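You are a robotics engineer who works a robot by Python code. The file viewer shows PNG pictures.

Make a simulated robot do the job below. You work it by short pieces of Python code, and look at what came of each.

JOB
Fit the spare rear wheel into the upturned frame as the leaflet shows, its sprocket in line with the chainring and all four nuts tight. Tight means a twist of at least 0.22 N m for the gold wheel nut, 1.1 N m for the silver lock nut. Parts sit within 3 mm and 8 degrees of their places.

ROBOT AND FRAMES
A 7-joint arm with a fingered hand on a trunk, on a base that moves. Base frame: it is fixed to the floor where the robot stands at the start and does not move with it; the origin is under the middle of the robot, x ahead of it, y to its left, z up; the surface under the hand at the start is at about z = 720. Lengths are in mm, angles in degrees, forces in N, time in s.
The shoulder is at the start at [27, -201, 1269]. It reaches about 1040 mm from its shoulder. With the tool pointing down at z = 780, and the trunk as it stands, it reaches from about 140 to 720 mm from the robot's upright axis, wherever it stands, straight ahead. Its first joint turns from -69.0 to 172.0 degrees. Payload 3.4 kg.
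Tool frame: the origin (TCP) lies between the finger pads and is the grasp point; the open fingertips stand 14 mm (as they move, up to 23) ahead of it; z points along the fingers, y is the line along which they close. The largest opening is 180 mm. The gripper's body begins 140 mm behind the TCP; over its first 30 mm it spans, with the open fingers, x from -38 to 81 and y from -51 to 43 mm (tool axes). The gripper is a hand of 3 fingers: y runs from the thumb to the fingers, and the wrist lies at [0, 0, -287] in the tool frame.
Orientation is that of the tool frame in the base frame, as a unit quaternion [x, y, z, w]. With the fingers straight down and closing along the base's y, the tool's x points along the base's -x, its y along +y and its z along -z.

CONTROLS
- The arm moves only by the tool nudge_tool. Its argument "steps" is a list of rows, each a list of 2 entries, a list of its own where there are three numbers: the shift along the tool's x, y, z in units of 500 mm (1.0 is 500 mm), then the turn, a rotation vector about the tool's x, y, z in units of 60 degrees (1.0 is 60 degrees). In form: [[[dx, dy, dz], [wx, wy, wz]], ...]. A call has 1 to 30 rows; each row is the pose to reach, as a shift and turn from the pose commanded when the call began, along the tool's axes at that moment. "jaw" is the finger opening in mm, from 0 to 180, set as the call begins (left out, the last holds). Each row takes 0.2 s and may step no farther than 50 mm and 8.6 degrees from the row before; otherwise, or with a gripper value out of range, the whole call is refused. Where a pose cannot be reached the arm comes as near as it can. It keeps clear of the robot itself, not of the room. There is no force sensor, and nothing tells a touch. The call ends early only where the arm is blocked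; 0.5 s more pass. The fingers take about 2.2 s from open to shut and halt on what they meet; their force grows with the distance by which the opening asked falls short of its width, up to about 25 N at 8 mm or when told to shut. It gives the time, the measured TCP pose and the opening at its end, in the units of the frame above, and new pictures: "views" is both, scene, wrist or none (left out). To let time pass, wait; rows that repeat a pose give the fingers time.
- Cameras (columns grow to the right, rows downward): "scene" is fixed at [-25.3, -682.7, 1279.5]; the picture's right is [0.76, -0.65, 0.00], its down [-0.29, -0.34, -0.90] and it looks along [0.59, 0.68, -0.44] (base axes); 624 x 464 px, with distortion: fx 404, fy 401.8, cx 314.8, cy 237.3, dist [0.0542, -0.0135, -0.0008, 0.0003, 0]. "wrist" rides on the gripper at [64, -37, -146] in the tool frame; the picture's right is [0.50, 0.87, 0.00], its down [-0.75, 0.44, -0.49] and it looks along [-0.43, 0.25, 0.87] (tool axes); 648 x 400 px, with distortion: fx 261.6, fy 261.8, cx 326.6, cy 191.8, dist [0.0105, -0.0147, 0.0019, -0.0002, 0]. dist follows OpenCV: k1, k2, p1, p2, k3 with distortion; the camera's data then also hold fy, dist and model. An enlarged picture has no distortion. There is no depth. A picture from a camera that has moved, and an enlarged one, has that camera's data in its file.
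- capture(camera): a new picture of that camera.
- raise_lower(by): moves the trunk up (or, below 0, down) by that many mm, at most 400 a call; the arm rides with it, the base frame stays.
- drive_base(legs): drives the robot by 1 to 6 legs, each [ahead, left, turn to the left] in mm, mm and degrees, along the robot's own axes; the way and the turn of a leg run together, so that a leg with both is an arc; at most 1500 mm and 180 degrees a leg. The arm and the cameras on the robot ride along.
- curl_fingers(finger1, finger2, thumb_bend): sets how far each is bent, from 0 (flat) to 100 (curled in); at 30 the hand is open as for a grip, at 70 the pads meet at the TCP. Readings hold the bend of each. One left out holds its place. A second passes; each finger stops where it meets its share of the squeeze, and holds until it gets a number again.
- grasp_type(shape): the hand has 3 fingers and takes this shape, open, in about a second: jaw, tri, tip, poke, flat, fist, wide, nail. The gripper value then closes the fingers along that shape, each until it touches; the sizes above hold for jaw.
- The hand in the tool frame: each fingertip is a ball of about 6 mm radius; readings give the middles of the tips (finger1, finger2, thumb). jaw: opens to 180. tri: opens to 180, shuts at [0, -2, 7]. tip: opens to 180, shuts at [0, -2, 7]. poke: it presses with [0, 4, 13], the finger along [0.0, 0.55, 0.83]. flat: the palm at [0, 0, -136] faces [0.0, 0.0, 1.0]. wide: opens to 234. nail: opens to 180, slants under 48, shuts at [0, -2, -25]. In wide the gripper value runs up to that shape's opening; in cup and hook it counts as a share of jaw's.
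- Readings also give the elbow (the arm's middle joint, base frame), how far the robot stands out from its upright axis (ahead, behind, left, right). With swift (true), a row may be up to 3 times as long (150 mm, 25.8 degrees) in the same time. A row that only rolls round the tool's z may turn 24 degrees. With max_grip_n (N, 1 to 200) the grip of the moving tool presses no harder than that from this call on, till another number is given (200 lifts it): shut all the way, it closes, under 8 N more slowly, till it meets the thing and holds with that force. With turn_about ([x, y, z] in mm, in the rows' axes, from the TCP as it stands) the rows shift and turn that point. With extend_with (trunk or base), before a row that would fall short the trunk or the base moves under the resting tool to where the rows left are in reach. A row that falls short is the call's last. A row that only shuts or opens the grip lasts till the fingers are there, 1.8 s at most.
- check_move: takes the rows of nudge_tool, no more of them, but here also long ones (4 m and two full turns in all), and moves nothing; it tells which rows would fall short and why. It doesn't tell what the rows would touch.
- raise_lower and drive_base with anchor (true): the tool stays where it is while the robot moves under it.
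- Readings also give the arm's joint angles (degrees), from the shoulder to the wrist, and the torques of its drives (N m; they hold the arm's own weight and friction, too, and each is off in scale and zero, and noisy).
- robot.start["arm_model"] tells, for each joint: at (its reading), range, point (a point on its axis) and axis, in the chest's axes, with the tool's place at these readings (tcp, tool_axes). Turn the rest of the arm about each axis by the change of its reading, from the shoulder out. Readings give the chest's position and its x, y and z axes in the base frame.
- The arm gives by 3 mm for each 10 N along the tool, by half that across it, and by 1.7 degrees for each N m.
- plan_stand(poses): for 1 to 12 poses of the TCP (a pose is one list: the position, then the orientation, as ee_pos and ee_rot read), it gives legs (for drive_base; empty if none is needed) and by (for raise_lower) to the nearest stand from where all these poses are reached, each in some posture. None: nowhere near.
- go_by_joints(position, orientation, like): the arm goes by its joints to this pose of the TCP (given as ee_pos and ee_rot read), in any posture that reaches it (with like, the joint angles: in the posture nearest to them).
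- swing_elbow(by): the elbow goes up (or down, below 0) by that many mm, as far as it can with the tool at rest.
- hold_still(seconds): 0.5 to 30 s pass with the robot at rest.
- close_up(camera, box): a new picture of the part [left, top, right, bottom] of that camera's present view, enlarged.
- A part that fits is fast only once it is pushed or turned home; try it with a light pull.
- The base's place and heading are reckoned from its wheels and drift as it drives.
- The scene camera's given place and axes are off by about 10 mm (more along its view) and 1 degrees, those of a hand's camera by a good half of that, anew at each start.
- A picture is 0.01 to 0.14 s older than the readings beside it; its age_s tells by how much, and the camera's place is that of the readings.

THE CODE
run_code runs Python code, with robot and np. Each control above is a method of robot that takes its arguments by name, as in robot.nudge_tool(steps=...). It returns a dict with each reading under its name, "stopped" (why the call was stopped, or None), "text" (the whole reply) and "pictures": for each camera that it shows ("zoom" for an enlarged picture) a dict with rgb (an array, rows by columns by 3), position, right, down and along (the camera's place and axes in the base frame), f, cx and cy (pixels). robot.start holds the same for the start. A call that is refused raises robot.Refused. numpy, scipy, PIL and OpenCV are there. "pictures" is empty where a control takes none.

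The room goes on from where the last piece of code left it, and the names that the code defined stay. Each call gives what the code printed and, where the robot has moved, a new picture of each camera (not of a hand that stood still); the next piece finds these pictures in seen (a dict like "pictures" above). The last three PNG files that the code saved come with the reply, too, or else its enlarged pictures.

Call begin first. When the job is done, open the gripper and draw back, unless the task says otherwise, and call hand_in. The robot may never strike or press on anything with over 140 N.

Request:
begin()

```text
The code runs in /workdir/runs/start0.
time_s: 0.0
ee_pos: [441.7, -33.3, 1130.1]
ee_rot: [0.001, 1.0, 0.001, 0.0]
opening: 180.1
shape: jaw
bend: [30.0, 30.0, 30.0]
fingertips: [[83.0, 47.8, 7.5], [-83.3, 48.6, 7.0], [0.3, -95.8, 6.6]]
joint angles: [101.7, 30.5, -80.5, 101.0, -78.4, 102.6, 162.6]
joint torques: [21.86, -2.16, 8.93, -4.58, 0.67, -0.14, 0.3]
elbow: [366.0, -368.8, 1336.2]
trunk travel left (down, up): [-375.0, 167.0]
robot x, y, heading: [-1.0, -3.0, -0.2]
stands out: [554.0, 256.0, 239.0, 445.0]
chest position: [11.5, -3.3, 1268.7]
chest axes: [[0.9996, 0.0001, -0.0271], [0.0, 1.0, 0.0032], [0.0271, -0.0032, 0.9996]]
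at 0 s; pictures: scene, wrist
```

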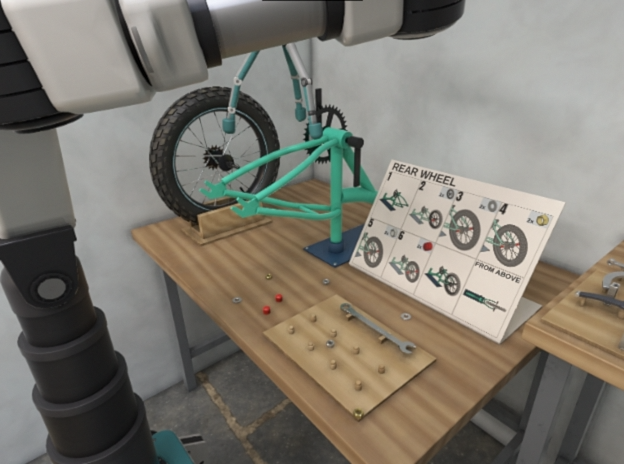

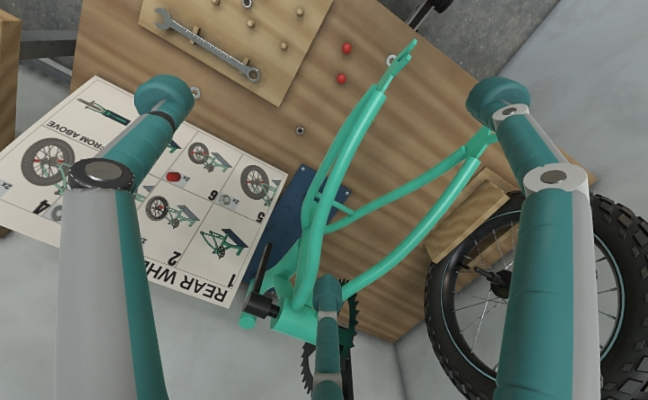

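```python
import numpy as np, cv2, json
from PIL import Image
print(robot.start.keys())
print(robot.start['arm_model'])
print(robot.start['text'] if 'text' in robot.start else '')
for k,v in robot.start['pictures'].items():
    print(k,{a:(b if a!='rgb' else b.shape) for a,b in v.items()})
r=robot.close_up(camera='scene',box=[345,150,570,345])
print(r['text'])
print({a:(b if a!='rgb' else b.shape) for a,b in r['pictures']['zoom'].items()})
r=robot.close_up(camera='scene',box=[215,255,445,425])
r=robot.close_up(camera='scene',box=[140,70,380,260])
```

```text
dict_keys(['stopped', 'text', 'time_s', 'ee_pos', 'ee_rot', 'opening', 'shape', 'bend', 'fingertips', 'joint angles', 'joint torques', 'elbow', 'trunk travel left (down, up)', 'robot x, y, heading', 'stands out', 'chest position', 'chest axes', 'pictures', 'arm_model'])
{'at': [101.66, 30.45, -80.55, 100.99, -78.39, 102.61, 162.56], 'range': [[-66.0, 170.0], [-23.0, 147.0], [-147.0, 147.0], [2.0, 144.0], [-164.0, 164.0], [-115.0, 115.0], [-172.0, 172.0]], 'point': [[16.0, -122.0, 0.9], [16.0, -196.9, 1.2], [113.4, -255.3, 21.8], [355.3, -364.4, 78.2], [417.2, -269.2, 110.7], [423.1, -24.1, 162.3], [424.7, -24.4, 107.3]], 'axis': [[-0.0001, -1.0, 0.0032], [0.2052, -0.0032, -0.9787], [0.8437, -0.5063, 0.1785], [-0.2839, -0.1385, 0.9488], [0.2864, 0.9321, 0.2217], [-0.9535, 0.3, -0.0294], [0.0292, -0.0054, -0.9996]], 'slides': [False, False, False, False, False, False, False], 'tcp': [431.5, -25.7, -124.8], 'tool_axes': [[-0.9996, 0.0003, -0.0292], [0.0005, 1.0, -0.0054], [0.0292, -0.0054, -0.9996]]}
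time_s: 0.0
ee_pos: [441.7, -33.3, 1130.1]
ee_rot: [0.001, 1.0, 0.001, 0.0]
opening: 180.1
shape: jaw
bend: [30.0, 30.0, 30.0]
fingertips: [[83.0, 47.8, 7.5], [-83.3, 48.6, 7.0], [0.3, -95.8, 6.6]]
joint angles: [101.7, 30.5, -80.5, 101.0, -78.4, 102.6, 162.6]
joint torques: [21.86, -2.16, 8.93, -4.58, 0.67, -0.14, 0.3]
elbow: [366.0, -368.8, 1336.2]
trunk travel left (down, up): [-375.0, 167.0]
robot x, y, heading: [-1.0, -3.0, -0.2]
stands out: [554.0, 256.0, 239.0, 445.0]
chest position: [11.5, -3.3, 1268.7]
chest axes: [[0.9996, 0.0001, -0.0271], [0.0, 1.0, 0.0032], [0.0271, -0.0032, 0.9996]]
scene {'position': array([ -25.3, -682.7, 1279.5]), 'right': array([ 0.7572, -0.6532,  0.    ]), 'down': array([-0.2896, -0.3357, -0.8964]), 'along': array([ 0.5855,  0.6787, -0.4433]), 'f': 404.0, 'cx': 314.8, 'cy': 237.3, 'fy': 401.8, 'dist': array([ 0.0542, -0.0135, -0.0008,  0.0003,  0.    ]), 'model': 'radial', 'age_s': 0.049, 'rgb': (464, 624, 3)}
wrist {'position': array([ 379.1,  -69. , 1275.7]), 'right': array([-0.4987,  0.8668,  0.0012]), 'down': array([0.7551, 0.4338, 0.4915]), 'along': array([ 0.4256,  0.246 , -0.8708]), 'f': 261.6, 'cx': 326.6, 'cy': 191.8, 'fy': 261.8, 'dist': array([ 0.0105, -0.0147,  0.0019, -0.0002,  0.    ]), 'model': 'radial', 'age_s': 0.048, 'rgb': (400, 648, 3)}
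2.35 times; it has an f, cx and cy of its own
{'position': array([ -25.3, -682.7, 1279.5]), 'right': array([ 0.7572, -0.6532,  0.    ]), 'down': array([-0.2896, -0.3357, -0.8964]), 'along': array([ 0.5855,  0.6787, -0.4433]), 'f': 947.8, 'cx': -17.1, 'cy': 205.2, 'age_s': 0.049, 'rgb': (458, 624, 3)}
at 0 s; pictures: 002_zoom.png, 003_zoom.png, 004_zoom.png
```

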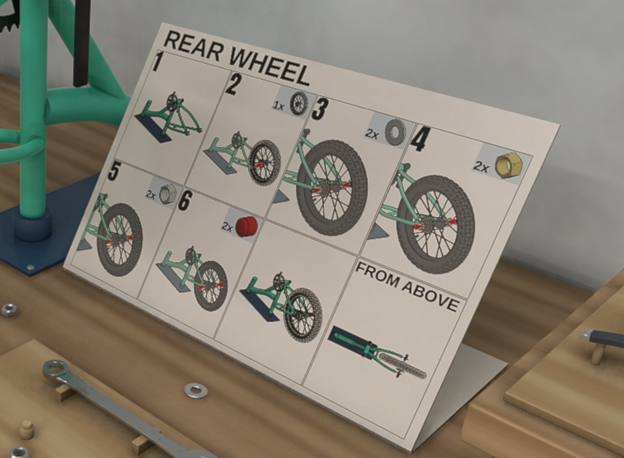

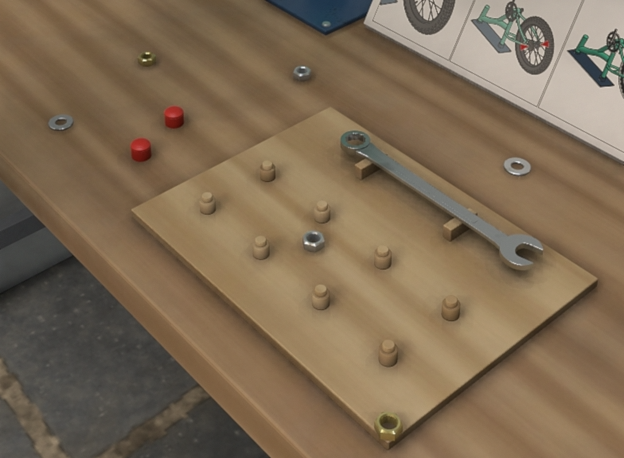

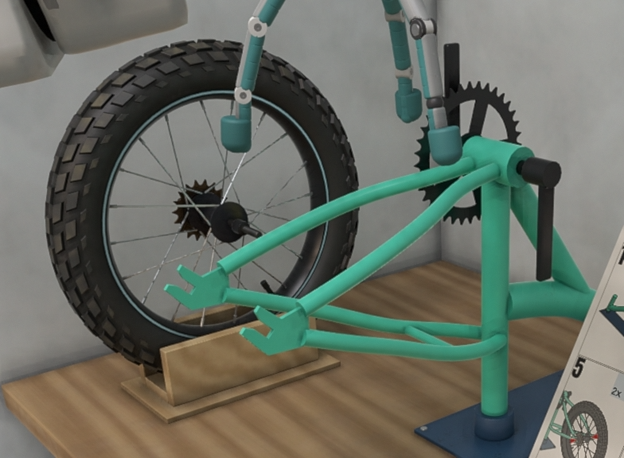

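```python
r=robot.close_up(camera='scene',box=[370,160,480,250])
r=robot.close_up(camera='scene',box=[460,185,570,275])
r=robot.close_up(camera='scene',box=[345,215,455,305])
```

```text
at 0 s; pictures: 005_zoom.png, 006_zoom.png, 007_zoom.png
```

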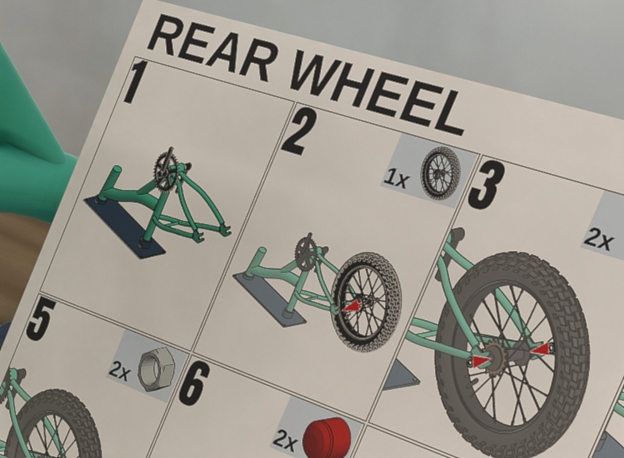

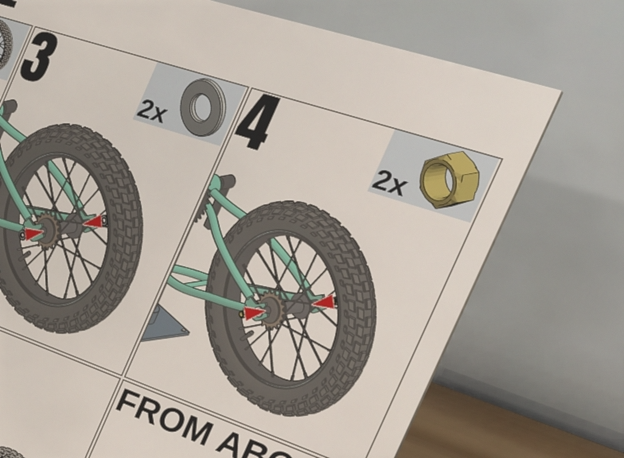

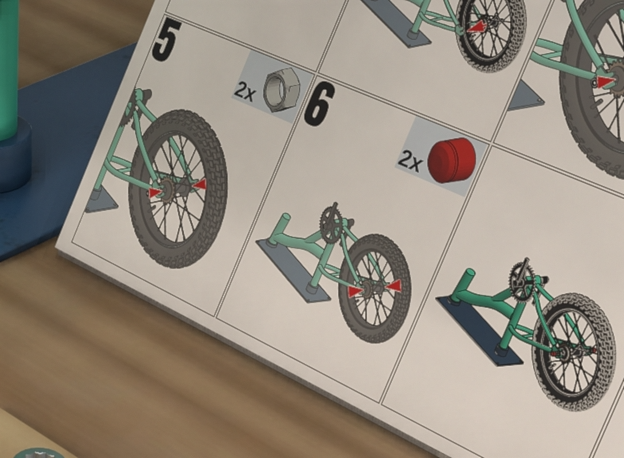

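```python
r=robot.close_up(camera='scene',box=[420,255,535,345])
r=robot.close_up(camera='wrist',box=[0,70,300,310])
r=robot.close_up(camera='wrist',box=[130,0,430,150])
```

```text
at 0 s; pictures: 008_zoom.png, 009_zoom.png, 010_zoom.png
```

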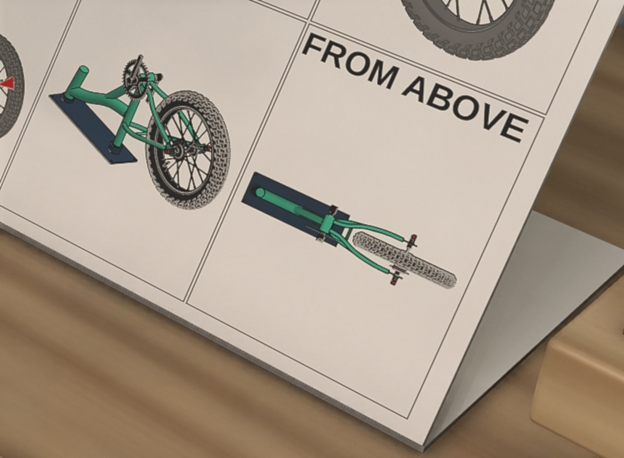

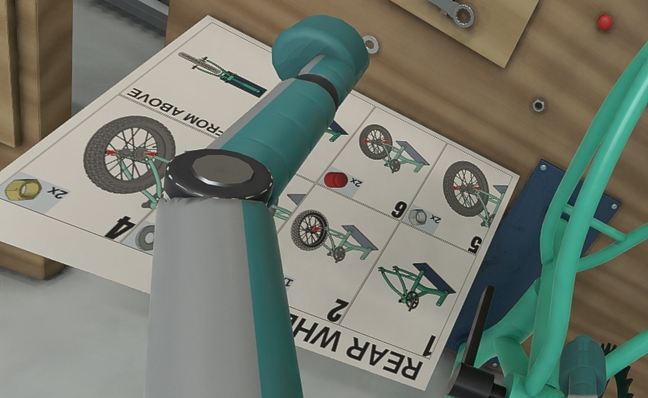

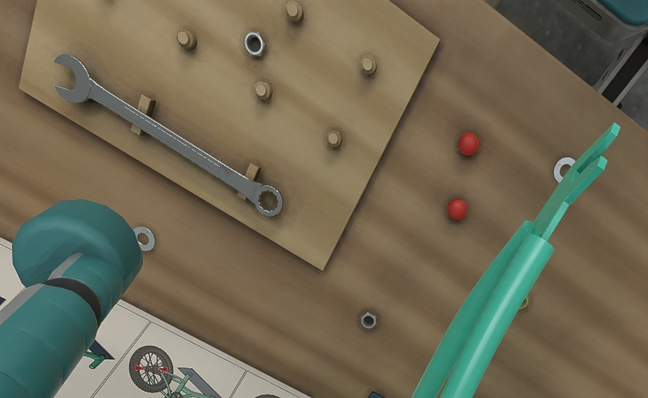

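```python
import time
from scipy.spatial.transform import Rotation as Rot
from scipy.optimize import least_squares
np.set_printoptions(precision=1,suppress=True,linewidth=160)
def camR(p): return np.array([p['right'],p['down'],p['along']],float)  # rows
def Kof(p):
    return np.array([[p['f'],0,p['cx']],[0,p.get('fy',p['f']),p['cy']],[0,0,1.]])
def ray(p,uv):
    d=p.get('dist',None)
    d=np.zeros(5) if d is None else np.array(d,float)
    x=cv2.undistortPoints(np.array([[uv]],float),Kof(p),d).ravel()
    v=camR(p).T@np.array([x[0],x[1],1.]); return np.array(p['position'],float),v/np.linalg.norm(v)
def proj(p,X):
    X=np.atleast_2d(np.array(X,float)); Xc=(X-np.array(p['position']))@camR(p).T
    d=p.get('dist',None); d=np.zeros(5) if d is None else np.array(d,float)
    uv,_=cv2.projectPoints(Xc,np.zeros(3),np.zeros(3),Kof(p),d)
    return uv.reshape(-1,2).squeeze()
def onz(p,uv,z):
    o,v=ray(p,uv); return o+v*(z-o[2])/v[2]
def tri(obs):
    A=np.zeros((3,3));b=np.zeros(3);rs=[]
    for p,uv in obs:
        o,v=ray(p,uv);M=np.eye(3)-np.outer(v,v);A+=M;b+=M@o;rs.append((o,v))
    X=np.linalg.solve(A,b)
    return X,[round(float(np.linalg.norm(np.cross(X-o,v))),1) for o,v in rs]
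S0=robot.start['pictures']['scene'];W0=robot.start['pictures']['wrist']
for n,a,b in [('cap1',(278.5,297.5),(341,78)),('cap2',(266.5,310),(347,48)),('silver',(326,281.5),(300,130)),('washer',(405.5,316),(196,92)),('ring',(346,307.5),(254,74)),('dropR',(232,208),(416,41)),('washer2',(236.5,300),(392,60))]:
    print(n,tri([(S0,a),(W0,b)]))
for n,a in [('tab corner',(133,229)),('tab near',(375,464)),('tab far',(314,179)),('tab R',(577,277)),('board',(263,332)),('board',(358,421)),('board',(436,360)),('board',(337,293)),('stand',(199,245)),('stand',(268,222))]:
    print(n,onz(S0,a,720))
```

```text
cap1 (array([421.3, -20.7, 727.3]), [8.5, 8.5])
cap2 (array([373.2, -38.3, 724.6]), [9.7, 9.7])
silver (array([552.6, -42.9, 726.1]), [8.8, 8.8])
washer (array([ 590.3, -259.9,  722.8]), [10.7, 10.7])
ring (array([ 497.1, -167.9,  740.9]), [10.0, 10.0])
dropR (array([337.5,   3.3, 973. ]), [7.0, 7.0])
washer2 (array([346.8,  46.9, 720.1]), [9.0, 9.0])
tab corner [309.  602.6 720. ]
tab near [ 293.  -447.2  720. ]
tab far [1092.1  618.   720. ]
tab R [1070.6 -439.4  720. ]
board [334.6 -98.1 720. ]
board [ 326.9 -381.1  720. ]
board [ 540.6 -383.   720. ]
board [553.4 -94.7 720. ]
stand [416.7 360.7 720. ]
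stand [670.5 366.1 720. ]
at 0 s; pictures: none, as the robot has not moved
```

```python
for n,a,b in [('BB near',(356,142),(248,303)),('crank tip',(357,185),(269,243)),('dropL',(203,184),(489,133)),('axle near',(228,159),(470,268)),('hub',(219,156),(503,284))]:
    print(n,tri([(S0,a),(W0,b)]))
class St: pass
st=St()
def upd(r):
    if 'ee_pos' in r:
        st.p=np.array(r['ee_pos'],float); st.R=Rot.from_quat(r['ee_rot']).as_matrix(); st.r=r
        st.q=np.array(r['joint angles'])
    return r
upd(robot.start); st.cp=st.p.copy(); st.cR=st.R.copy()
def sync(): st.cp=st.p.copy(); st.cR=st.R.copy()
def rows_for(path):
    return [[list(map(float,st.cR.T@(p-st.cp)/500)),list(map(float,np.degrees(Rot.from_matrix(st.cR.T@R).as_rotvec())/60))] for p,R in path]
def interp(p0,R0,p1,R1,step,astep):
    w=Rot.from_matrix(R0.T@R1).as_rotvec()
    n=max(1,int(np.ceil(max(np.linalg.norm(p1-p0)/step,np.degrees(np.linalg.norm(w))/astep)-1e-9)))
    return [(p0+(p1-p0)*i/n,R0@Rot.from_rotvec(w*i/n).as_matrix()) for i in range(1,n+1)]
def run_path(path,verbose=True,**kw):
    r=None
    i=0
    while i<len(path):
        seg=[]
        for pr in path[i:i+30]:
            if seg and np.degrees(Rot.from_matrix(st.cR.T@pr[1]).magnitude())>170: break
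            seg.append(pr)
        i+=len(seg)
        r=upd(robot.nudge_tool(steps=rows_for(seg),**kw))
        st.cp,st.cR=seg[-1][0].copy(),seg[-1][1].copy()
        if r['stopped']:
            print('STOPPED',r['stopped']); sync(); break
    if verbose: rep()
    return r
def rep():
    e=st.p-st.cp; w=np.degrees(Rot.from_matrix(st.R@st.cR.T).as_rotvec())
    print('t=%.0f'%st.r['time_s'],'p',st.p,'err',e,'werr',np.round(w,2).tolist(),'open',st.r['opening'],'q',st.q)
def move(p=None,R=None,step=30,astep=7,hold=0,**kw):
    p=st.cp if p is None else np.array(p,float); R=st.cR if R is None else R
    path=interp(st.cp,st.cR,p,R,step,astep); path+=[path[-1]]*hold
    return run_path(path,**kw)
def check(p=None,R=None):
    p=st.cp if p is None else np.array(p,float); R=st.cR if R is None else R
    path=interp(st.cp,st.cR,p,R,1e9,60)
    return robot.check_move(steps=rows_for(path))['text']
def Rz(a): return Rot.from_euler('z',a,degrees=True).as_matrix()
def Rx(a): return Rot.from_euler('x',a,degrees=True).as_matrix()
def Ry(a): return Rot.from_euler('y',a,degrees=True).as_matrix()
RD=np.array([[-1,0,0],[0,1,0],[0,0,-1.]])
def unit(v): v=np.array(v,float); return v/np.linalg.norm(v)
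def frame(z,y):
    z=unit(z); y=np.array(y,float); y=unit(y-z*(y@z)); return np.array([np.cross(y,z),y,z]).T
def quat(R): return Rot.from_matrix(R).as_quat().tolist()
print(check([350,-200,1150],RD))
r=robot.capture(camera='wrist'); print(r.keys()); print(r['text'])
import os; print(os.listdir('.'))
```

```text
BB near (array([ 680.8,  -12.6, 1054.1]), [1.9, 1.9])
crank tip (array([683.4, -12.2, 942. ]), [9.0, 9.0])
dropL (array([358.9, 141.8, 979.8]), [5.0, 5.0])
axle near (array([518.6, 286.6, 979. ]), [15.7, 15.7])
hub (array([530. , 373.4, 967. ]), [9.0, 9.0])
every row is in reach
fingertips at the last pose, as now bent (base frame): [[267.0, -151.0, 1144.0], [433.0, -150.0, 1144.0], [350.0, -295.0, 1144.0]]
dict_keys(['stopped', 'text', 'taken', 'pictures'])
taken
['now.json', '.link', '.new', '.mark', '.shown', 'printed.txt', 'pics']
at 0 s; pictures: scene, wrist
```

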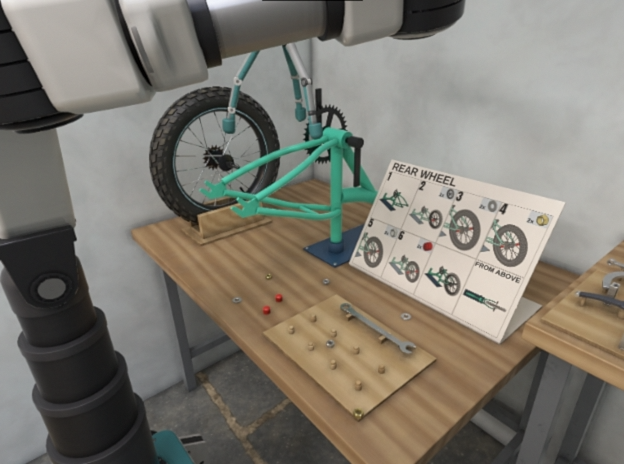

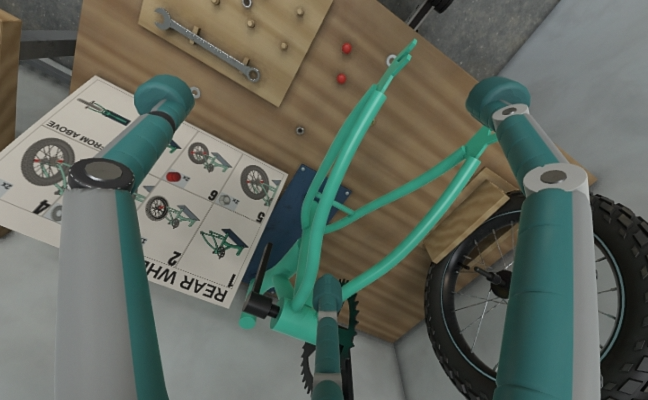

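```python
import pickle
views=[]
def snap(tag='',boxes=(),cam='wrist'):
    r=robot.capture(camera=cam); p=r['pictures'][cam]
    v=dict(tag=tag,p=st.p.copy(),R=st.R.copy(),pic=p,q=st.q.copy(),cam=cam,z=[],base=st.r['robot x, y, heading'])
    for b in boxes: v['z'].append(robot.close_up(camera=cam,box=[int(x) for x in b])['pictures']['zoom'])
    views.append(v); return v
snap('start')
move([400,-220,1130],RD)
snap('c0')
move([380,-220,980],RD)
v=snap('c1')
print({a:b for a,b in v['pic'].items() if a!='rgb'})
print(st.R.T@(v['pic']['position']-st.p), np.round(camR(v['pic'])@st.R,4).tolist())
```

```text
t=3 p [ 399.6 -220.2 1132.5] err [-0.4 -0.2  2.5] werr [0.11, -0.0, -0.11] open 180.1 q [108.3  60.2 -85.8 114.3 -74.4 103.6 146.3]
t=4 p [ 379.4 -218.   983.9] err [-0.6  2.   3.9] werr [0.11, -0.0, -0.11] open 180.1 q [ 94.8  64.5 -92.6 123.3 -88.6  89.7 148.8]
{'position': array([ 315.9, -255.1, 1130.7]), 'right': array([-0.5,  0.9,  0. ]), 'down': array([0.8, 0.4, 0.5]), 'along': array([ 0.4,  0.2, -0.9]), 'f': 261.6, 'cx': 326.6, 'cy': 191.8, 'fy': 261.8, 'dist': array([ 0., -0.,  0., -0.,  0.]), 'model': 'radial', 'age_s': 0.047}
[  63.4  -36.9 -146.9] [[0.5023, 0.8647, -0.0014], [-0.7537, 0.4371, -0.4907], [-0.4238, 0.2475, 0.8713]]
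at 5 s; pictures: scene, wrist
```

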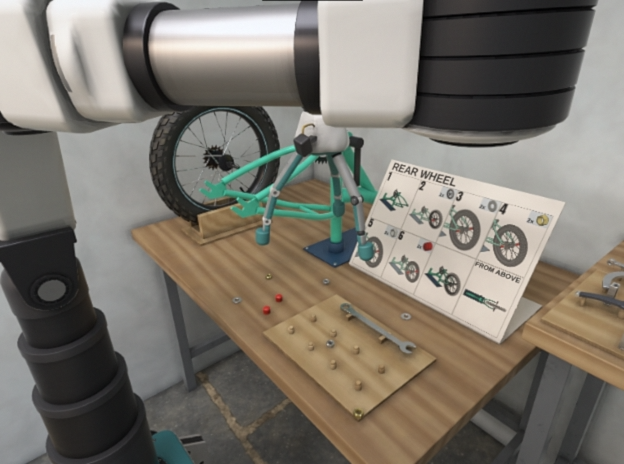

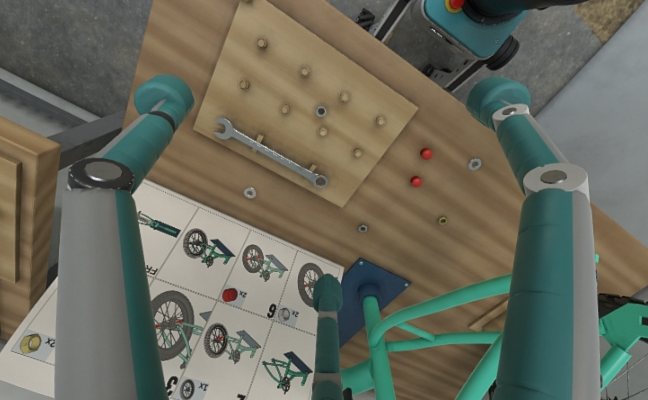

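```python
for i in range(3):
    upd(robot.hold_still(seconds=0.5)); rep()
    p=robot.capture(camera='wrist')['pictures']['wrist']
    print(np.round(st.R.T@(p['position']-st.p),2).tolist(), np.round(camR(p)@st.R,4).tolist())
print(st.r['text'])
move(hold=1)
move(hold=1)
```

```text
t=5 p [ 379.4 -218.   983.9] err [-0.6  2.   3.9] werr [0.11, -0.0, -0.11] open 180.1 q [ 94.8  64.5 -92.6 123.3 -88.7  89.7 148.8]
[63.53, -37.03, -146.87] [[0.5021, 0.8648, -0.0016], [-0.7537, 0.4366, -0.4912], [-0.4242, 0.2478, 0.871]]
t=6 p [ 379.5 -218.1  984. ] err [-0.5  1.9  4. ] werr [0.11, -0.0, -0.11] open 180.1 q [ 94.8  64.5 -92.6 123.3 -88.6  89.7 148.8]
[63.53, -36.93, -146.87] [[0.502, 0.8649, -0.0015], [-0.7536, 0.4366, -0.4913], [-0.4244, 0.2478, 0.871]]
t=6 p [ 379.5 -218.1  984. ] err [-0.5  1.9  4. ] werr [0.11, -0.0, -0.11] open 180.1 q [ 94.8  64.5 -92.6 123.3 -88.6  89.7 148.8]
[63.53, -36.93, -146.87] [[0.502, 0.8649, -0.0015], [-0.7536, 0.4366, -0.4913], [-0.4244, 0.2478, 0.8709]]
time_s: 6.0
ee_pos: [379.5, -218.1, 984.0]
ee_rot: [0.001, 1.0, 0.001, 0.0]
opening: 180.1
shape: jaw
bend: [30.0, 30.0, 30.0]
fingertips: [[83.0, 47.8, 7.5], [-83.3, 48.6, 7.0], [0.3, -95.8, 6.6]]
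joint angles: [94.8, 64.5, -92.6, 123.3, -88.6, 89.7, 148.8]
joint torques: [15.67, -2.61, 8.12, -3.15, 0.68, -0.16, 0.31]
elbow: [220.4, -534.0, 1277.3]
trunk travel left (down, up): [-375.0, 167.0]
robot x, y, heading: [-1.0, -3.0, -0.2]
stands out: [484.0, 256.0, 239.0, 612.0]
chest position: [9.9, -6.3, 1267.8]
chest axes: [[0.9996, 0.0001, -0.027], [0.0, 1.0, 0.0049], [0.027, -0.0049, 0.9996]]
t=6 p [ 379.5 -218.1  984. ] err [-0.5  1.9  4. ] werr [0.11, -0.0, -0.11] open 180.1 q [ 94.8  64.5 -92.6 123.3 -88.6  89.7 148.8]
t=7 p [ 379.5 -218.1  984. ] err [-0.5  1.9  4. ] werr [0.11, -0.0, -0.11] open 180.1 q [ 94.8  64.5 -92.6 123.3 -88.6  89.7 148.8]
at 7 s; pictures: scene, wrist
```

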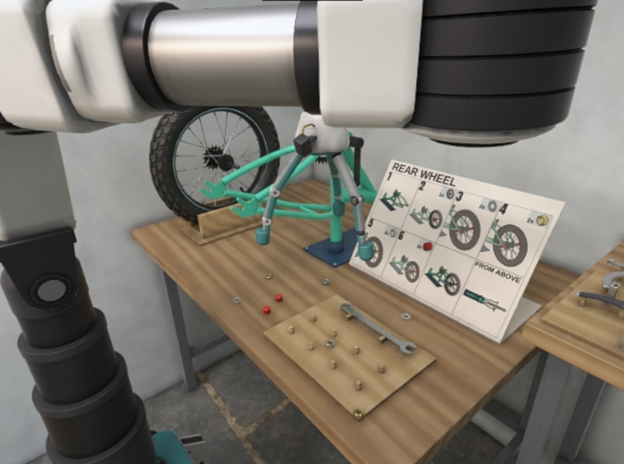

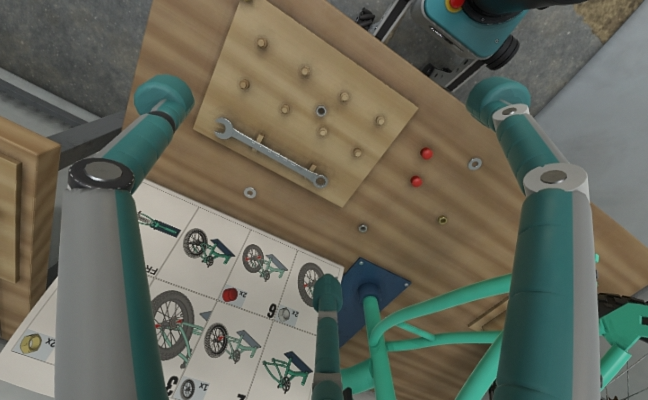

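```python
poses=[([400,-250,900],Rz(0)@RD),([400,-250,900],Rz(-40)@RD),([420,-230,930],Rz(-90)@RD),([450,-250,900],Rz(-140)@RD),
([450,-250,900],Rz(-180)@RD),([420,-250,920],Rx(20)@Rz(-120)@RD),([400,-280,900],Ry(-20)@Rz(-60)@RD),([430,-240,880],Ry(15)@Rz(-30)@RD),([380,-300,950],Rx(20)@Rz(0)@RD)]
for i,(p,R) in enumerate(poses):
    t=check(p,R)
    if not t.startswith('every'): print(i,t); continue
    move(p,R,hold=2)
    v=snap('cal%d'%i)
    print('   ',np.round(st.R.T@(v['pic']['position']-st.p),1), st.r['chest position'])
def mosaic(imgs,name,cols=3,scale=1):
    h,w=imgs[0].shape[:2]; rows=(len(imgs)+cols-1)//cols
    M=np.zeros((rows*h,cols*w,3),np.uint8)
    for i,im in enumerate(imgs): M[i//cols*h:i//cols*h+im.shape[0],i%cols*w:i%cols*w+im.shape[1]]=im[:h,:w]
    if scale!=1: M=cv2.resize(M,None,fx=scale,fy=scale,interpolation=cv2.INTER_AREA)
    Image.fromarray(M).save(name)
mosaic([v['pic']['rgb'] for v in views[3:]],'m.png',3,0.8)
```

```text
t=8 p [ 401.6 -248.7  902.2] err [1.6 1.3 2.2] werr [0.11, 0.11, -0.11] open 180.1 q [ 90.7  66.5 -99.7 118.1 -95.4  81.  142.1]
    [  64.7  -37.  -145.9] [11.2, -7.2, 1260.5]
t=11 p [ 400.9 -249.4  901.5] err [0.9 0.6 1.5] werr [0.11, -0.04, 0.01] open 180.1 q [  32.6   52.5  -26.8  119.  -114.6  113.   172.7]
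    [  64.   -35.6 -145.2] [11.4, -6.1, 1261.9]
2 would fall short: row 1 (row 1: joint 6, 7 at its end (1 is at the shoulder); short by 41.0 mm and 48.0 degrees; another posture of the arm reaches the last pose; with extend_with the robot looks for a place from which the rows are in reach)
fingertips at the last pose, as now bent (base frame): [[468.0, -146.0, 924.0], [468.0, -312.0, 924.0], [324.0, -229.0, 924.0]]
3 would fall short: row 1, 2 (row 1: joint 6, 7 at its end (1 is at the shoulder); short by 23.0 mm and 48.0 degrees; another posture of the arm reaches the last pose; with extend_with the robot looks for a place from which the rows are in reach)
fingertips at the last pose, as now bent (base frame): [[545.0, -232.0, 894.0], [418.0, -339.0, 895.0], [388.0, -176.0, 894.0]]
4 would fall short: row 1, 2, 3 (row 1: joint 6, 7 at its end (1 is at the shoulder); short by 15.0 mm and 45.0 degrees; another posture of the arm reaches the last pose; with extend_with the robot looks for a place from which the rows are in reach)
fingertips at the last pose, as now bent (base frame): [[533.0, -297.0, 894.0], [367.0, -297.0, 894.0], [450.0, -153.0, 894.0]]
5 would fall short: row 1, 2 (row 1: joint 6, 7 at its end (1 is at the shoulder); short by 13.0 mm and 38.0 degrees; another posture of the arm reaches the last pose; with extend_with the robot looks for a place from which the rows are in reach)
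fingertips at the last pose, as now bent (base frame): [[503.0, -201.0, 931.0], [420.0, -337.0, 882.0], [337.0, -202.0, 931.0]]
t=13 p [ 397.6 -280.4  901.9] err [-2.4 -0.4  1.9] werr [0.09, 0.12, 0.06] open 180.1 q [   2.4   39.4   10.1  136.7 -135.8  112.5  173.3]
    [  64.9  -35.6 -143.8] [10.7, -6.0, 1260.5]
t=15 p [ 430.7 -240.1  879.6] err [ 0.7 -0.1 -0.4] werr [0.34, 0.02, 0.03] open 180.1 q [  46.9   47.2  -43.1   98.4 -108.   115.4  158.9]
    [  64.6  -37.8 -145.3] [11.7, -6.2, 1260.5]
t=17 p [ 380.1 -298.5  949.6] err [ 0.1  1.5 -0.4] werr [0.04, -0.29, 0.3] open 180.1 q [ 31.3  85.2 -35.5 114.8 -78.6  77.6 114.7]
    [  64.6  -37.8 -147.2] [10.8, -7.6, 1261.0]
at 17 s; pictures: scene, wrist, m.png
```

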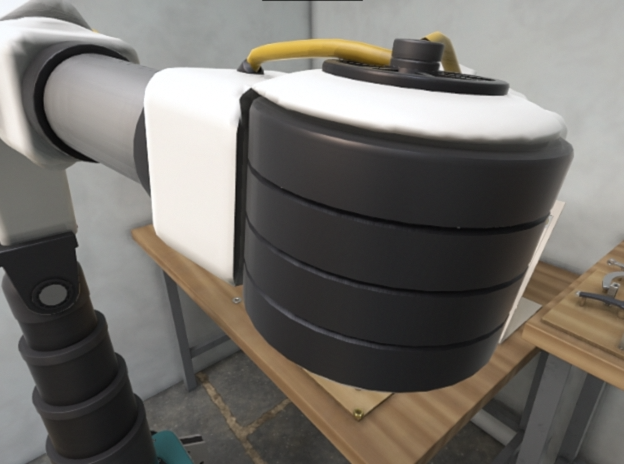

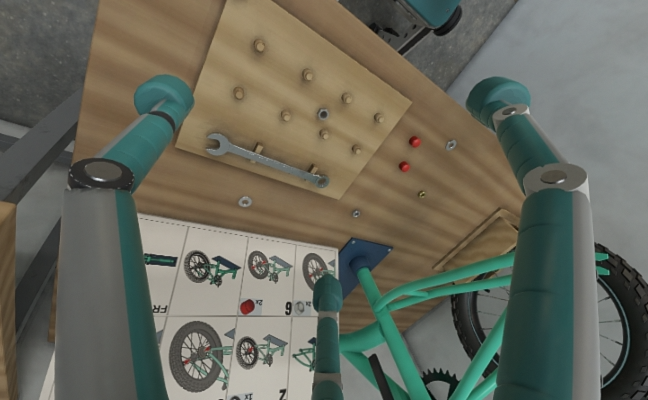

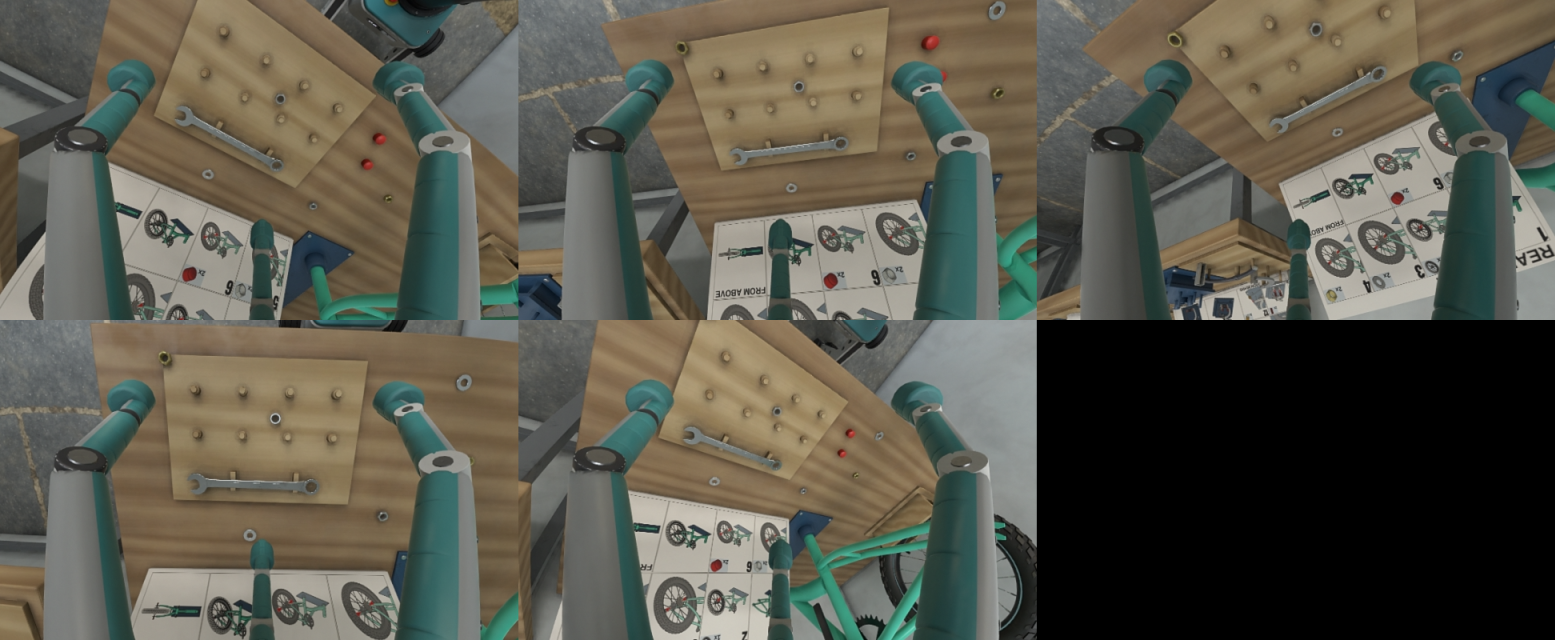

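```python
print(st.r['elbow'])
poses=[([420,-230,950],Rz(20)@RD),([430,-220,900],Rz(60)@RD),([450,-230,900],Rz(110)@RD),([470,-240,900],Rz(160)@RD),([470,-220,900],Ry(-15)@Rz(200)@RD),([450,-200,950],Rx(-15)@Rz(150)@RD),([450,-200,950],Ry(-20)@Rz(100)@RD)]
n0=len(views)
for i,(p,R) in enumerate(poses):
    t=check(p,R)
    if not t.startswith('every'): print(i,t); continue
    move(p,R,hold=2)
    v=snap('calb%d'%i)
    print('   ',np.round(st.R.T@(v['pic']['position']-st.p),1), st.r['elbow'])
mosaic([v['pic']['rgb'] for v in views[n0:]],'m.png',3,0.8)
```

```text
[74.7, -583.5, 1229.0]
t=20 p [ 420.3 -230.7  950.1] err [ 0.3 -0.7  0.1] werr [0.19, 0.27, 0.15] open 180.1 q [  56.1   56.9  -48.9  116.  -102.8  107.1  120.2]
    [  63.   -35.6 -146.2] [226.2, -512.6, 1146.2]
t=22 p [ 430.9 -219.9  901.2] err [0.9 0.1 1.2] werr [-0.26, -0.02, 0.0] open 180.1 q [  57.4   56.8  -57.9  113.9 -106.    99.6   80.6]
    [  64.6  -35.2 -144.3] [230.7, -507.4, 1142.1]
t=24 p [ 449.5 -229.5  902.3] err [-0.5  0.5  2.3] werr [-0.32, -0.06, -0.05] open 180.1 q [  60.5   56.9  -60.8  110.1 -105.1   98.1   27.9]
    [  63.6  -38.2 -144.8] [236.8, -508.6, 1150.4]
t=26 p [ 468.7 -238.3  900.6] err [-1.3  1.7  0.6] werr [-0.19, 0.27, -0.04] open 180.1 q [  64.3   57.   -64.9  106.1 -103.7   96.   -24.8]
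    [  63.5  -36.6 -145.8] [243.7, -507.3, 1164.8]
t=28 p [ 469.9 -218.7  901.1] err [-0.1  1.3  1.1] werr [0.08, -0.15, 0.23] open 180.1 q [  63.9   61.7  -67.4  120.4 -114.7   86.1  -54.6]
    [  64.8  -37.9 -145. ] [222.6, -527.7, 1173.9]
t=30 p [ 448.4 -198.5  952.5] err [-1.6  1.5  2.5] werr [-0.13, -0.1, 0.09] open 180.1 q [  80.5   45.3  -79.3  109.9 -103.7  108.8    2. ]
    [  63.5  -37.9 -143.3] [318.6, -453.2, 1213.2]
t=32 p [ 450.9 -198.1  950.5] err [0.9 1.9 0.5] werr [0.05, -0.19, -0.02] open 180.1 q [  74.8   62.5  -73.4  129.  -113.3   87.6   54.5]
    [  63.2  -36.8 -146.4] [229.4, -528.7, 1208.7]
at 32 s; pictures: scene, wrist, m.png
```

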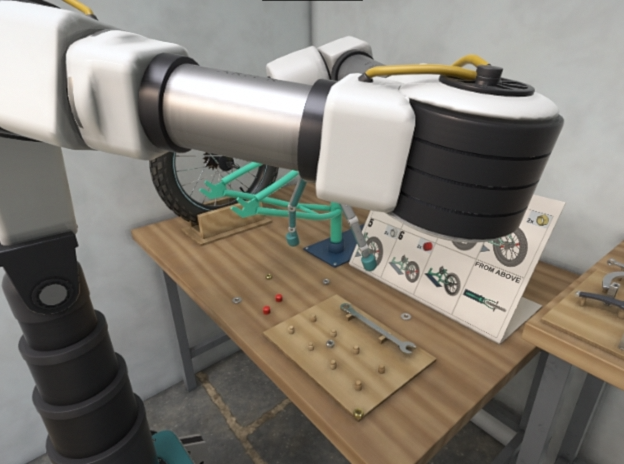

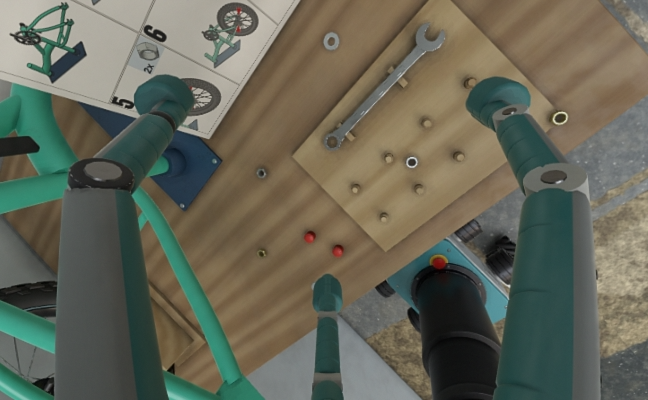

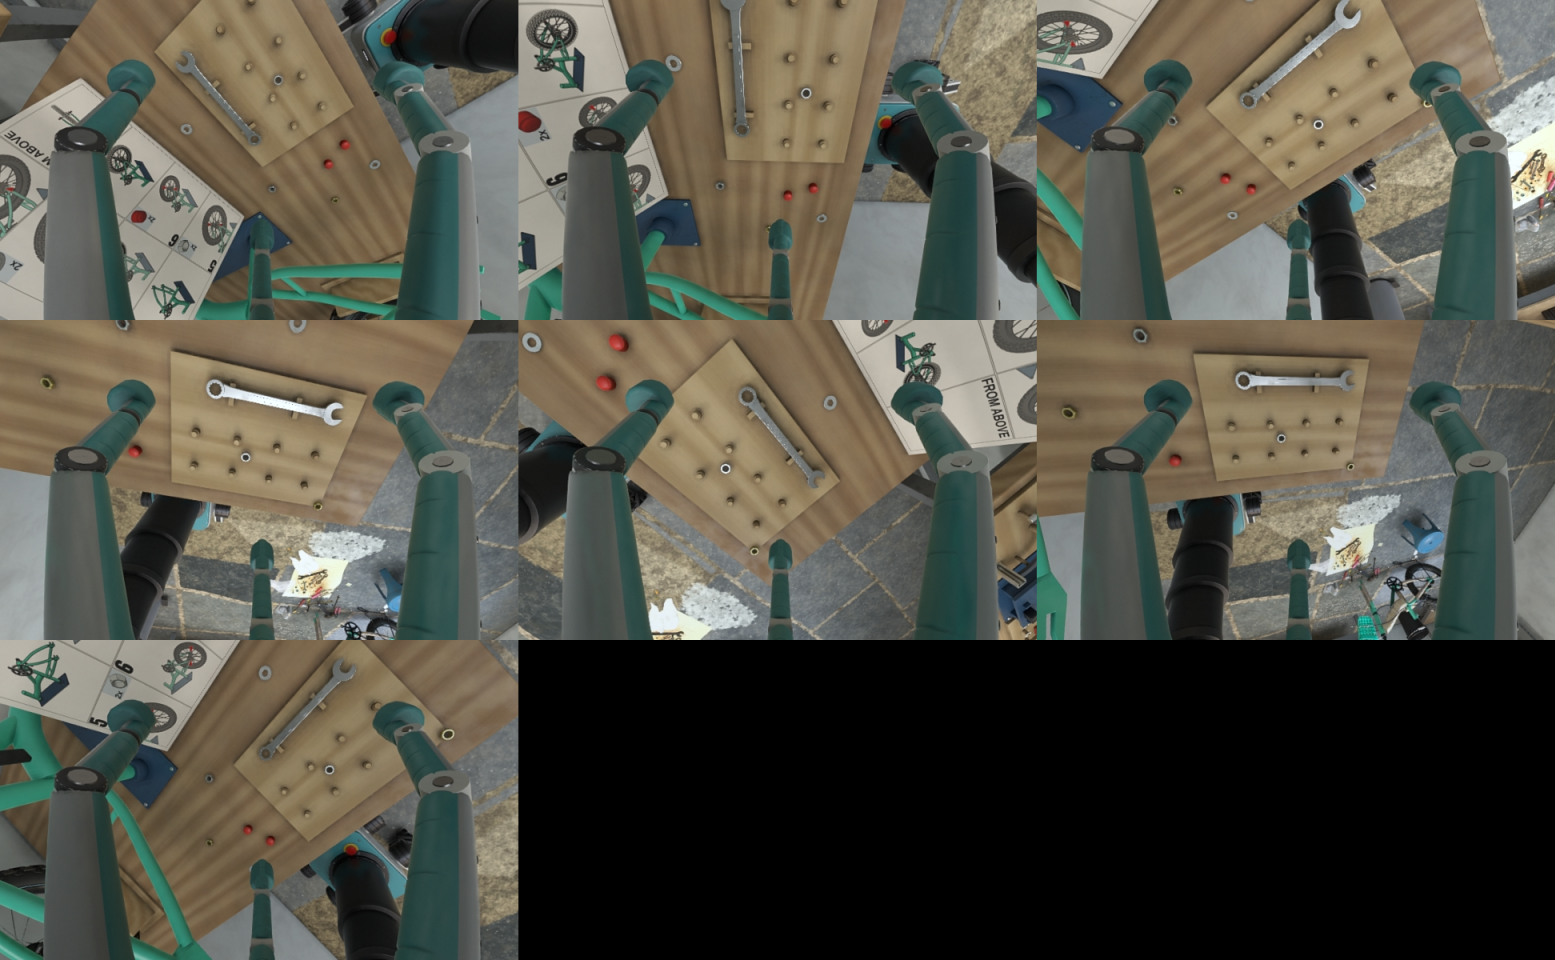

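```python
sift=cv2.SIFT_create(contrastThreshold=0.015)
stack=np.array([cv2.cvtColor(v['pic']['rgb'],cv2.COLOR_RGB2GRAY) for v in views]).astype(float)
fm=np.full((400,648),255,np.uint8)
for poly in [[(48,400),(58,180),(125,110),(130,70),(195,70),(200,115),(140,185),(172,400)],[(488,400),(515,185),(460,100),(470,70),(535,70),(560,155),(598,170),(608,400)],[(303,400),(307,270),(348,270),(348,400)]]:
    cv2.fillPoly(fm,[np.array(poly,np.int32)],0)
def feats(p,mask=None,up=2):
    g=cv2.cvtColor(p['rgb'],cv2.COLOR_RGB2GRAY); g=cv2.resize(g,None,fx=up,fy=up,interpolation=cv2.INTER_CUBIC)
    m=None if mask is None else cv2.resize(mask,None,fx=up,fy=up,interpolation=cv2.INTER_NEAREST)
    k,d=sift.detectAndCompute(g,m)
    uv=(np.array([x.pt for x in k])-0.25+0.5)/up-0.5
    d=np.sqrt(d/(d.sum(1,keepdims=True)+1e-9))
    return uv,d.astype(np.float32)
def norm_pts(p,uv):
    d=p.get('dist',None); d=np.zeros(5) if d is None else np.array(d,float)
    return cv2.undistortPoints(np.array(uv,float).reshape(-1,1,2),Kof(p),d).reshape(-1,2)
def rays(p,uv):
    x=norm_pts(p,uv); v=np.c_[x,np.ones(len(x))]@camR(p); return v/np.linalg.norm(v,axis=1,keepdims=True)
F=[feats(v['pic'],fm) for v in views]
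print([len(f[0]) for f in F])
bf=cv2.BFMatcher()
par={}
def find(a):
    while par.setdefault(a,a)!=a: a=par[a]
    return a
nm=0
for i in range(len(views)):
  for j in range(i+1,len(views)):
    m=[a for a,b in bf.knnMatch(F[i][1],F[j][1],k=2) if a.distance<0.75*b.distance]
    if len(m)<8: continue
    a=np.array([x.queryIdx for x in m]);b=np.array([x.trainIdx for x in m])
    pi,pj=views[i]['pic'],views[j]['pic']
    ri,rj=rays(pi,F[i][0][a]),rays(pj,F[j][0][b]); t=pj['position']-pi['position']
    n=np.cross(ri,rj); nn=np.linalg.norm(n,axis=1)
    dist=np.abs(n@t)/nn; s=np.einsum('ij,ij->i',np.cross(t,rj),n)/nn**2
    X=pi['position']+ri*s[:,None]
    ok=(dist<18)&(s>100)&(X[:,2]>680)&(X[:,2]<1150)&(X[:,0]>270)&(s<1200)
    for x,y in zip(a[ok],b[ok]):
        ka=(i,)+tuple(np.round(F[i][0][x],2));kb=(j,)+tuple(np.round(F[j][0][y],2))
        par[find(ka)]=find(kb); nm+=1
tr={}
for k in list(par): tr.setdefault(find(k),[]).append(k)
tracks=[t for t in tr.values() if len(t)>=3 and len(set(k[0] for k in t))==len(t)]
print(nm,len(tracks),np.bincount([k[0] for t in tracks for k in t]))
```

```text
[2679, 3505, 3049, 2334, 2121, 3615, 1882, 2414, 2559, 3034, 4037, 4143, 3822, 4482, 2830]
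9837 785 [179 286 384 327 281 277 246 311 356 182 141  46 138  49 207]
at 32 s; pictures: none, as the robot has not moved
```

```python
from scipy.sparse import lil_matrix
def orth(M):
    u,s,vt=np.linalg.svd(M); return u@vt
NV=len(views)
C0=np.array([v['pic']['position'] for v in views]); RC0=np.array([orth(camR(v['pic'])) for v in views])
def setupBA(tracks):
    oi=[];op=[];ox=[];X0=[]
    for t in tracks:
        X,e=tri([(views[k[0]]['pic'],k[1:]) for k in t])
        if max(e)>15: continue
        for k in t: oi.append(k[0]);op.append(len(X0));ox.append(norm_pts(views[k[0]]['pic'],[k[1:]])[0])
        X0.append(X)
    return np.array(oi),np.array(op),np.array(ox),np.array(X0)
oi,op,ox,X0=setupBA(tracks)
def camposes(x):
    he=x[:6]; pv=x[6:6+6*NV].reshape(NV,6)
    C=C0+np.einsum('nji,j->ni',RC0,he[:3])+pv[:,:3]
    R=Rot.from_rotvec(np.radians(he[3:])).as_matrix()[None]@RC0@Rot.from_rotvec(np.radians(pv[:,3:])).as_matrix().transpose(0,2,1)
    return C,R
def resBA(x,sp=1.0,sr=0.15):
    C,R=camposes(x); X=x[6+6*NV:].reshape(-1,3)
    Xc=np.einsum('nij,nj->ni',R[oi],X[op]-C[oi])
    e=(Xc[:,:2]/Xc[:,2:]-ox)*261.6/0.3
    w=1/np.sqrt(np.sqrt(1+(e**2).sum(1,keepdims=True)/4))
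    pv=x[6:6+6*NV].reshape(NV,6)
    return np.r_[(e*w).ravel(),(pv/np.array([sp]*3+[sr]*3)).ravel()]
def solveBA(x0):
    A=lil_matrix((2*len(oi)+6*NV,len(x0)),dtype=int)
    for k in range(len(oi)):
        A[2*k:2*k+2,:6]=1;A[2*k:2*k+2,6+6*oi[k]:12+6*oi[k]]=1;A[2*k:2*k+2,6+6*NV+3*op[k]:9+6*NV+3*op[k]]=1
    for k in range(6*NV): A[2*len(oi)+k,6+k]=1
    return least_squares(resBA,x0,jac_sparsity=A,x_scale='jac',max_nfev=60,tr_options=dict(atol=1e-10,btol=1e-10))
t0=time.time()
sol=solveBA(np.r_[np.zeros(6+6*NV),X0.ravel()])
e=np.linalg.norm(sol.fun[:2*len(oi)].reshape(-1,2),axis=1)*0.3
print(time.time()-t0,sol.cost,np.median(e),np.percentile(e,90))
bad=set(op[e>0.9]); keep=np.array([k not in bad for k in op]); Xs=sol.x[6+6*NV:].reshape(-1,3)
ids=np.unique(op[keep]); mp={a:i for i,a in enumerate(ids)}
oi,ox,op=oi[keep],ox[keep],np.array([mp[a] for a in op[keep]])
sol=solveBA(np.r_[sol.x[:6+6*NV],Xs[ids].ravel()])
e=np.linalg.norm(sol.fun[:2*len(oi)].reshape(-1,2),axis=1)*0.3
print(time.time()-t0,sol.cost,np.median(e),np.percentile(e,90),len(ids))
print(np.round(sol.x[:6],3).tolist())
pv=sol.x[6:6+6*NV].reshape(NV,6)
for i,v in enumerate(views):
    print(v['tag'],np.round(pv[i],2).tolist(), 'ee-cam', v['p']+v['R']@np.array([64,-37,-146.])-C0[i])
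```

```text
21.36954665184021 4252.746357492369 0.22489834125379954 0.7289079018240542
25.506756067276 1167.7746582490315 0.19168954769821056 0.4983080389034342 568
[-0.247, -1.298, -1.645, 0.022, 0.199, 0.653]
start [0.15, 0.79, 0.07, 0.01, 0.06, 0.01] ee-cam [-1.5 -1.5  0.3]
c0 [-0.45, 0.2, -0.31, -0.0, -0.02, 0.01] ee-cam [-1.7 -0.9 -0.1]
c1 [-0.46, -0.33, 0.26, -0.02, 0.08, -0.01] ee-cam [-0.6 -0.1 -0.9]
cal0 [0.32, -0.32, 0.01, -0.01, -0.05, -0.03] ee-cam [0.7 0.  0.1]
cal1 [-0.51, -0.68, 0.53, 0.05, 0.05, 0.03] ee-cam [-0.9 -1.1  0.8]
cal6 [-0.35, 0.08, -0.01, -0.06, -0.08, 0.02] ee-cam [-1.4 -1.5  1.8]
cal7 [0.61, 0.82, 0.34, -0.02, 0.0, 0.06] ee-cam [1.  0.4 0.5]
cal8 [0.51, 0.85, -0.78, -0.06, -0.02, -0.03] ee-cam [ 0.6  1.2 -0.8]
calb0 [-0.05, -0.45, -0.28, 0.08, 0.0, -0.04] ee-cam [-0.5 -1.7 -0.2]
calb1 [1.12, -0.48, 0.68, 0.04, 0.02, 0.1] ee-cam [ 1.8 -0.4  1.7]
calb2 [-0.76, -0.06, -0.75, -0.08, -0.01, -0.03] ee-cam [-1.  -0.8  1.2]
calb3 [0.2, 0.89, 0.22, 0.02, -0.05, -0.15] ee-cam [0.6 0.2 0.2]
calb4 [-0.26, -0.48, -0.39, -0.04, 0.04, -0.01] ee-cam [-0.6 -1.1  0.8]
calb5 [0.0, -0.45, 0.63, 0.09, 0.01, 0.06] ee-cam [-0.1 -0.3  2.8]
calb6 [-0.06, -0.38, -0.23, -0.0, 0.02, -0.02] ee-cam [ 0.4 -0.7 -0.3]
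at 32 s; pictures: none, as the robot has not moved
```

```python
MR=orth(np.mean([RC0[i]@v['R'] for i,v in enumerate(views)],0)) # cam rows in tool frame (nominal)
Mt=np.mean([v['R'].T@(C0[i]-v['p']) for i,v in enumerate(views)],0)
print(np.round(MR,4).tolist(),Mt, np.std([v['R'].T@(C0[i]-v['p']) for i,v in enumerate(views)],0))
Mt=np.array([64,-37,-146.])
Craw=C0.copy()
C0=np.array([0.5*Craw[i]+0.5*(v['p']+(RC0[i].T@MR)@Mt) for i,v in enumerate(views)])
_res=resBA
resBA=lambda x:_res(x,0.45,0.08)
sol=solveBA(sol.x)
print(sol.cost,np.round(sol.x[:6],3).tolist())
pv=sol.x[6:6+6*NV].reshape(NV,6); print(np.round(pv.std(0),2).tolist())
HE=sol.x[:6].copy()
MRt=Rot.from_rotvec(np.radians(HE[3:])).as_matrix()@MR; Mtt=Mt+MR.T@HE[:3]
print(Mtt)
def toolpose(v):
    Rt=orth(camR(v['pic'])).T@MR
    pt=0.5*v['p']+0.5*(v['pic']['position']-Rt@Mt)
    return pt,Rt
def wcam(pic,pt,Rt):
    q=dict(pic); R=MRt@Rt.T; q['position']=pt+Rt@Mtt; q['right'],q['down'],q['along']=R; return q
def fin(v):
    v['tp'],v['tR']=toolpose(v); v['c']=wcam(v['pic'],v['tp'],v['tR']); v['zc']=[wcam(z,v['tp'],v['tR']) for z in v['z']]; return v
Cb,Rb=camposes(sol.x)
for i,v in enumerate(views):
    fin(v); v['c']['position']=Cb[i]; v['c']['right'],v['c']['down'],v['c']['along']=Rb[i]
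Xs=sol.x[6+6*NV:].reshape(-1,3)
print(np.histogram(Xs[:,2],bins=np.arange(712,745,1)))
import matplotlib
```

```text
[[0.5002, 0.8659, -0.0001], [-0.754, 0.4355, -0.4918], [-0.4258, 0.2461, 0.8707]] [  63.8  -36.7 -145.5] [0.8 1.  1. ]
1180.3146096447292 [-0.235, -1.456, -1.436, 0.054, 0.206, 0.623]
[0.25, 0.29, 0.35, 0.04, 0.03, 0.05]
[  65.6  -38.2 -146.5]
(array([ 1,  0,  0,  5,  4,  4,  2,  6,  8,  3,  5, 10,  1, 11, 12,  7,  8,  5,  3,  3,  3,  7,  3,  7,  2,  1,  4,  8,  7,  9,  7,  6]), array([712, 713, 714, 715, 716, 717, 718, 719, 720, 721, 722, 723, 724, 725, 726, 727, 728, 729, 730, 731, 732, 733, 734, 735, 736, 737, 738, 739, 740, 741,
       742, 743, 744]))
Traceback (most recent call last):
  File "code12", line 29, in <module>
    import matplotlib
ModuleNotFoundError: No module named 'matplotlib'
at 32 s; pictures: none, as the robot has not moved
```

```python
def snap(tag='',boxes=(),cam='wrist',pts=(),half=54):
    r=robot.capture(camera=cam); p=r['pictures'][cam]
    v=dict(tag=tag,p=st.p.copy(),R=st.R.copy(),pic=p,q=st.q.copy(),cam=cam,z=[],base=st.r['robot x, y, heading'],cp=st.cp.copy(),cR=st.cR.copy(),tips=np.array(st.r['fingertips']))
    fin(v); boxes=list(boxes)
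    for X in pts:
        u=proj(v['c'],X); boxes.append(boxat(u,half))
    for b in boxes: v['z'].append(robot.close_up(camera=cam,box=[int(round(x)) for x in b])['pictures']['zoom'])
    fin(v); views.append(v); return v
def boxat(u,half,W=648,H=400):
    hh=half*H/W
    x=min(max(u[0],half),W-half); y=min(max(u[1],hh),H-hh)
    return [x-half,y-hh,x+half,y+hh]
move([420,-200,1080],Rz(60)@RD)
move([400,-20,1080],Rz(60)@RD,hold=2)
vA=snap('dropA',pts=[[360,3,965],[360,135,965]],half=70)
```

```text
t=34 p [ 418.7 -200.5 1083.2] err [-1.3 -0.5  3.2] werr [-0.31, 0.08, 0.26] open 180.1 q [ 91.4  55.7 -72.6 113.8 -83.3 106.2  88.7]
t=36 p [ 404.1  -19.1 1084.8] err [4.1 0.9 4.8] werr [-0.21, 0.14, 0.26] open 180.1 q [ 97.   29.3 -79.3 108.6 -81.3 101.4 110.4]
at 36 s; pictures: scene, wrist, 074_zoom.png, 075_zoom.png
```

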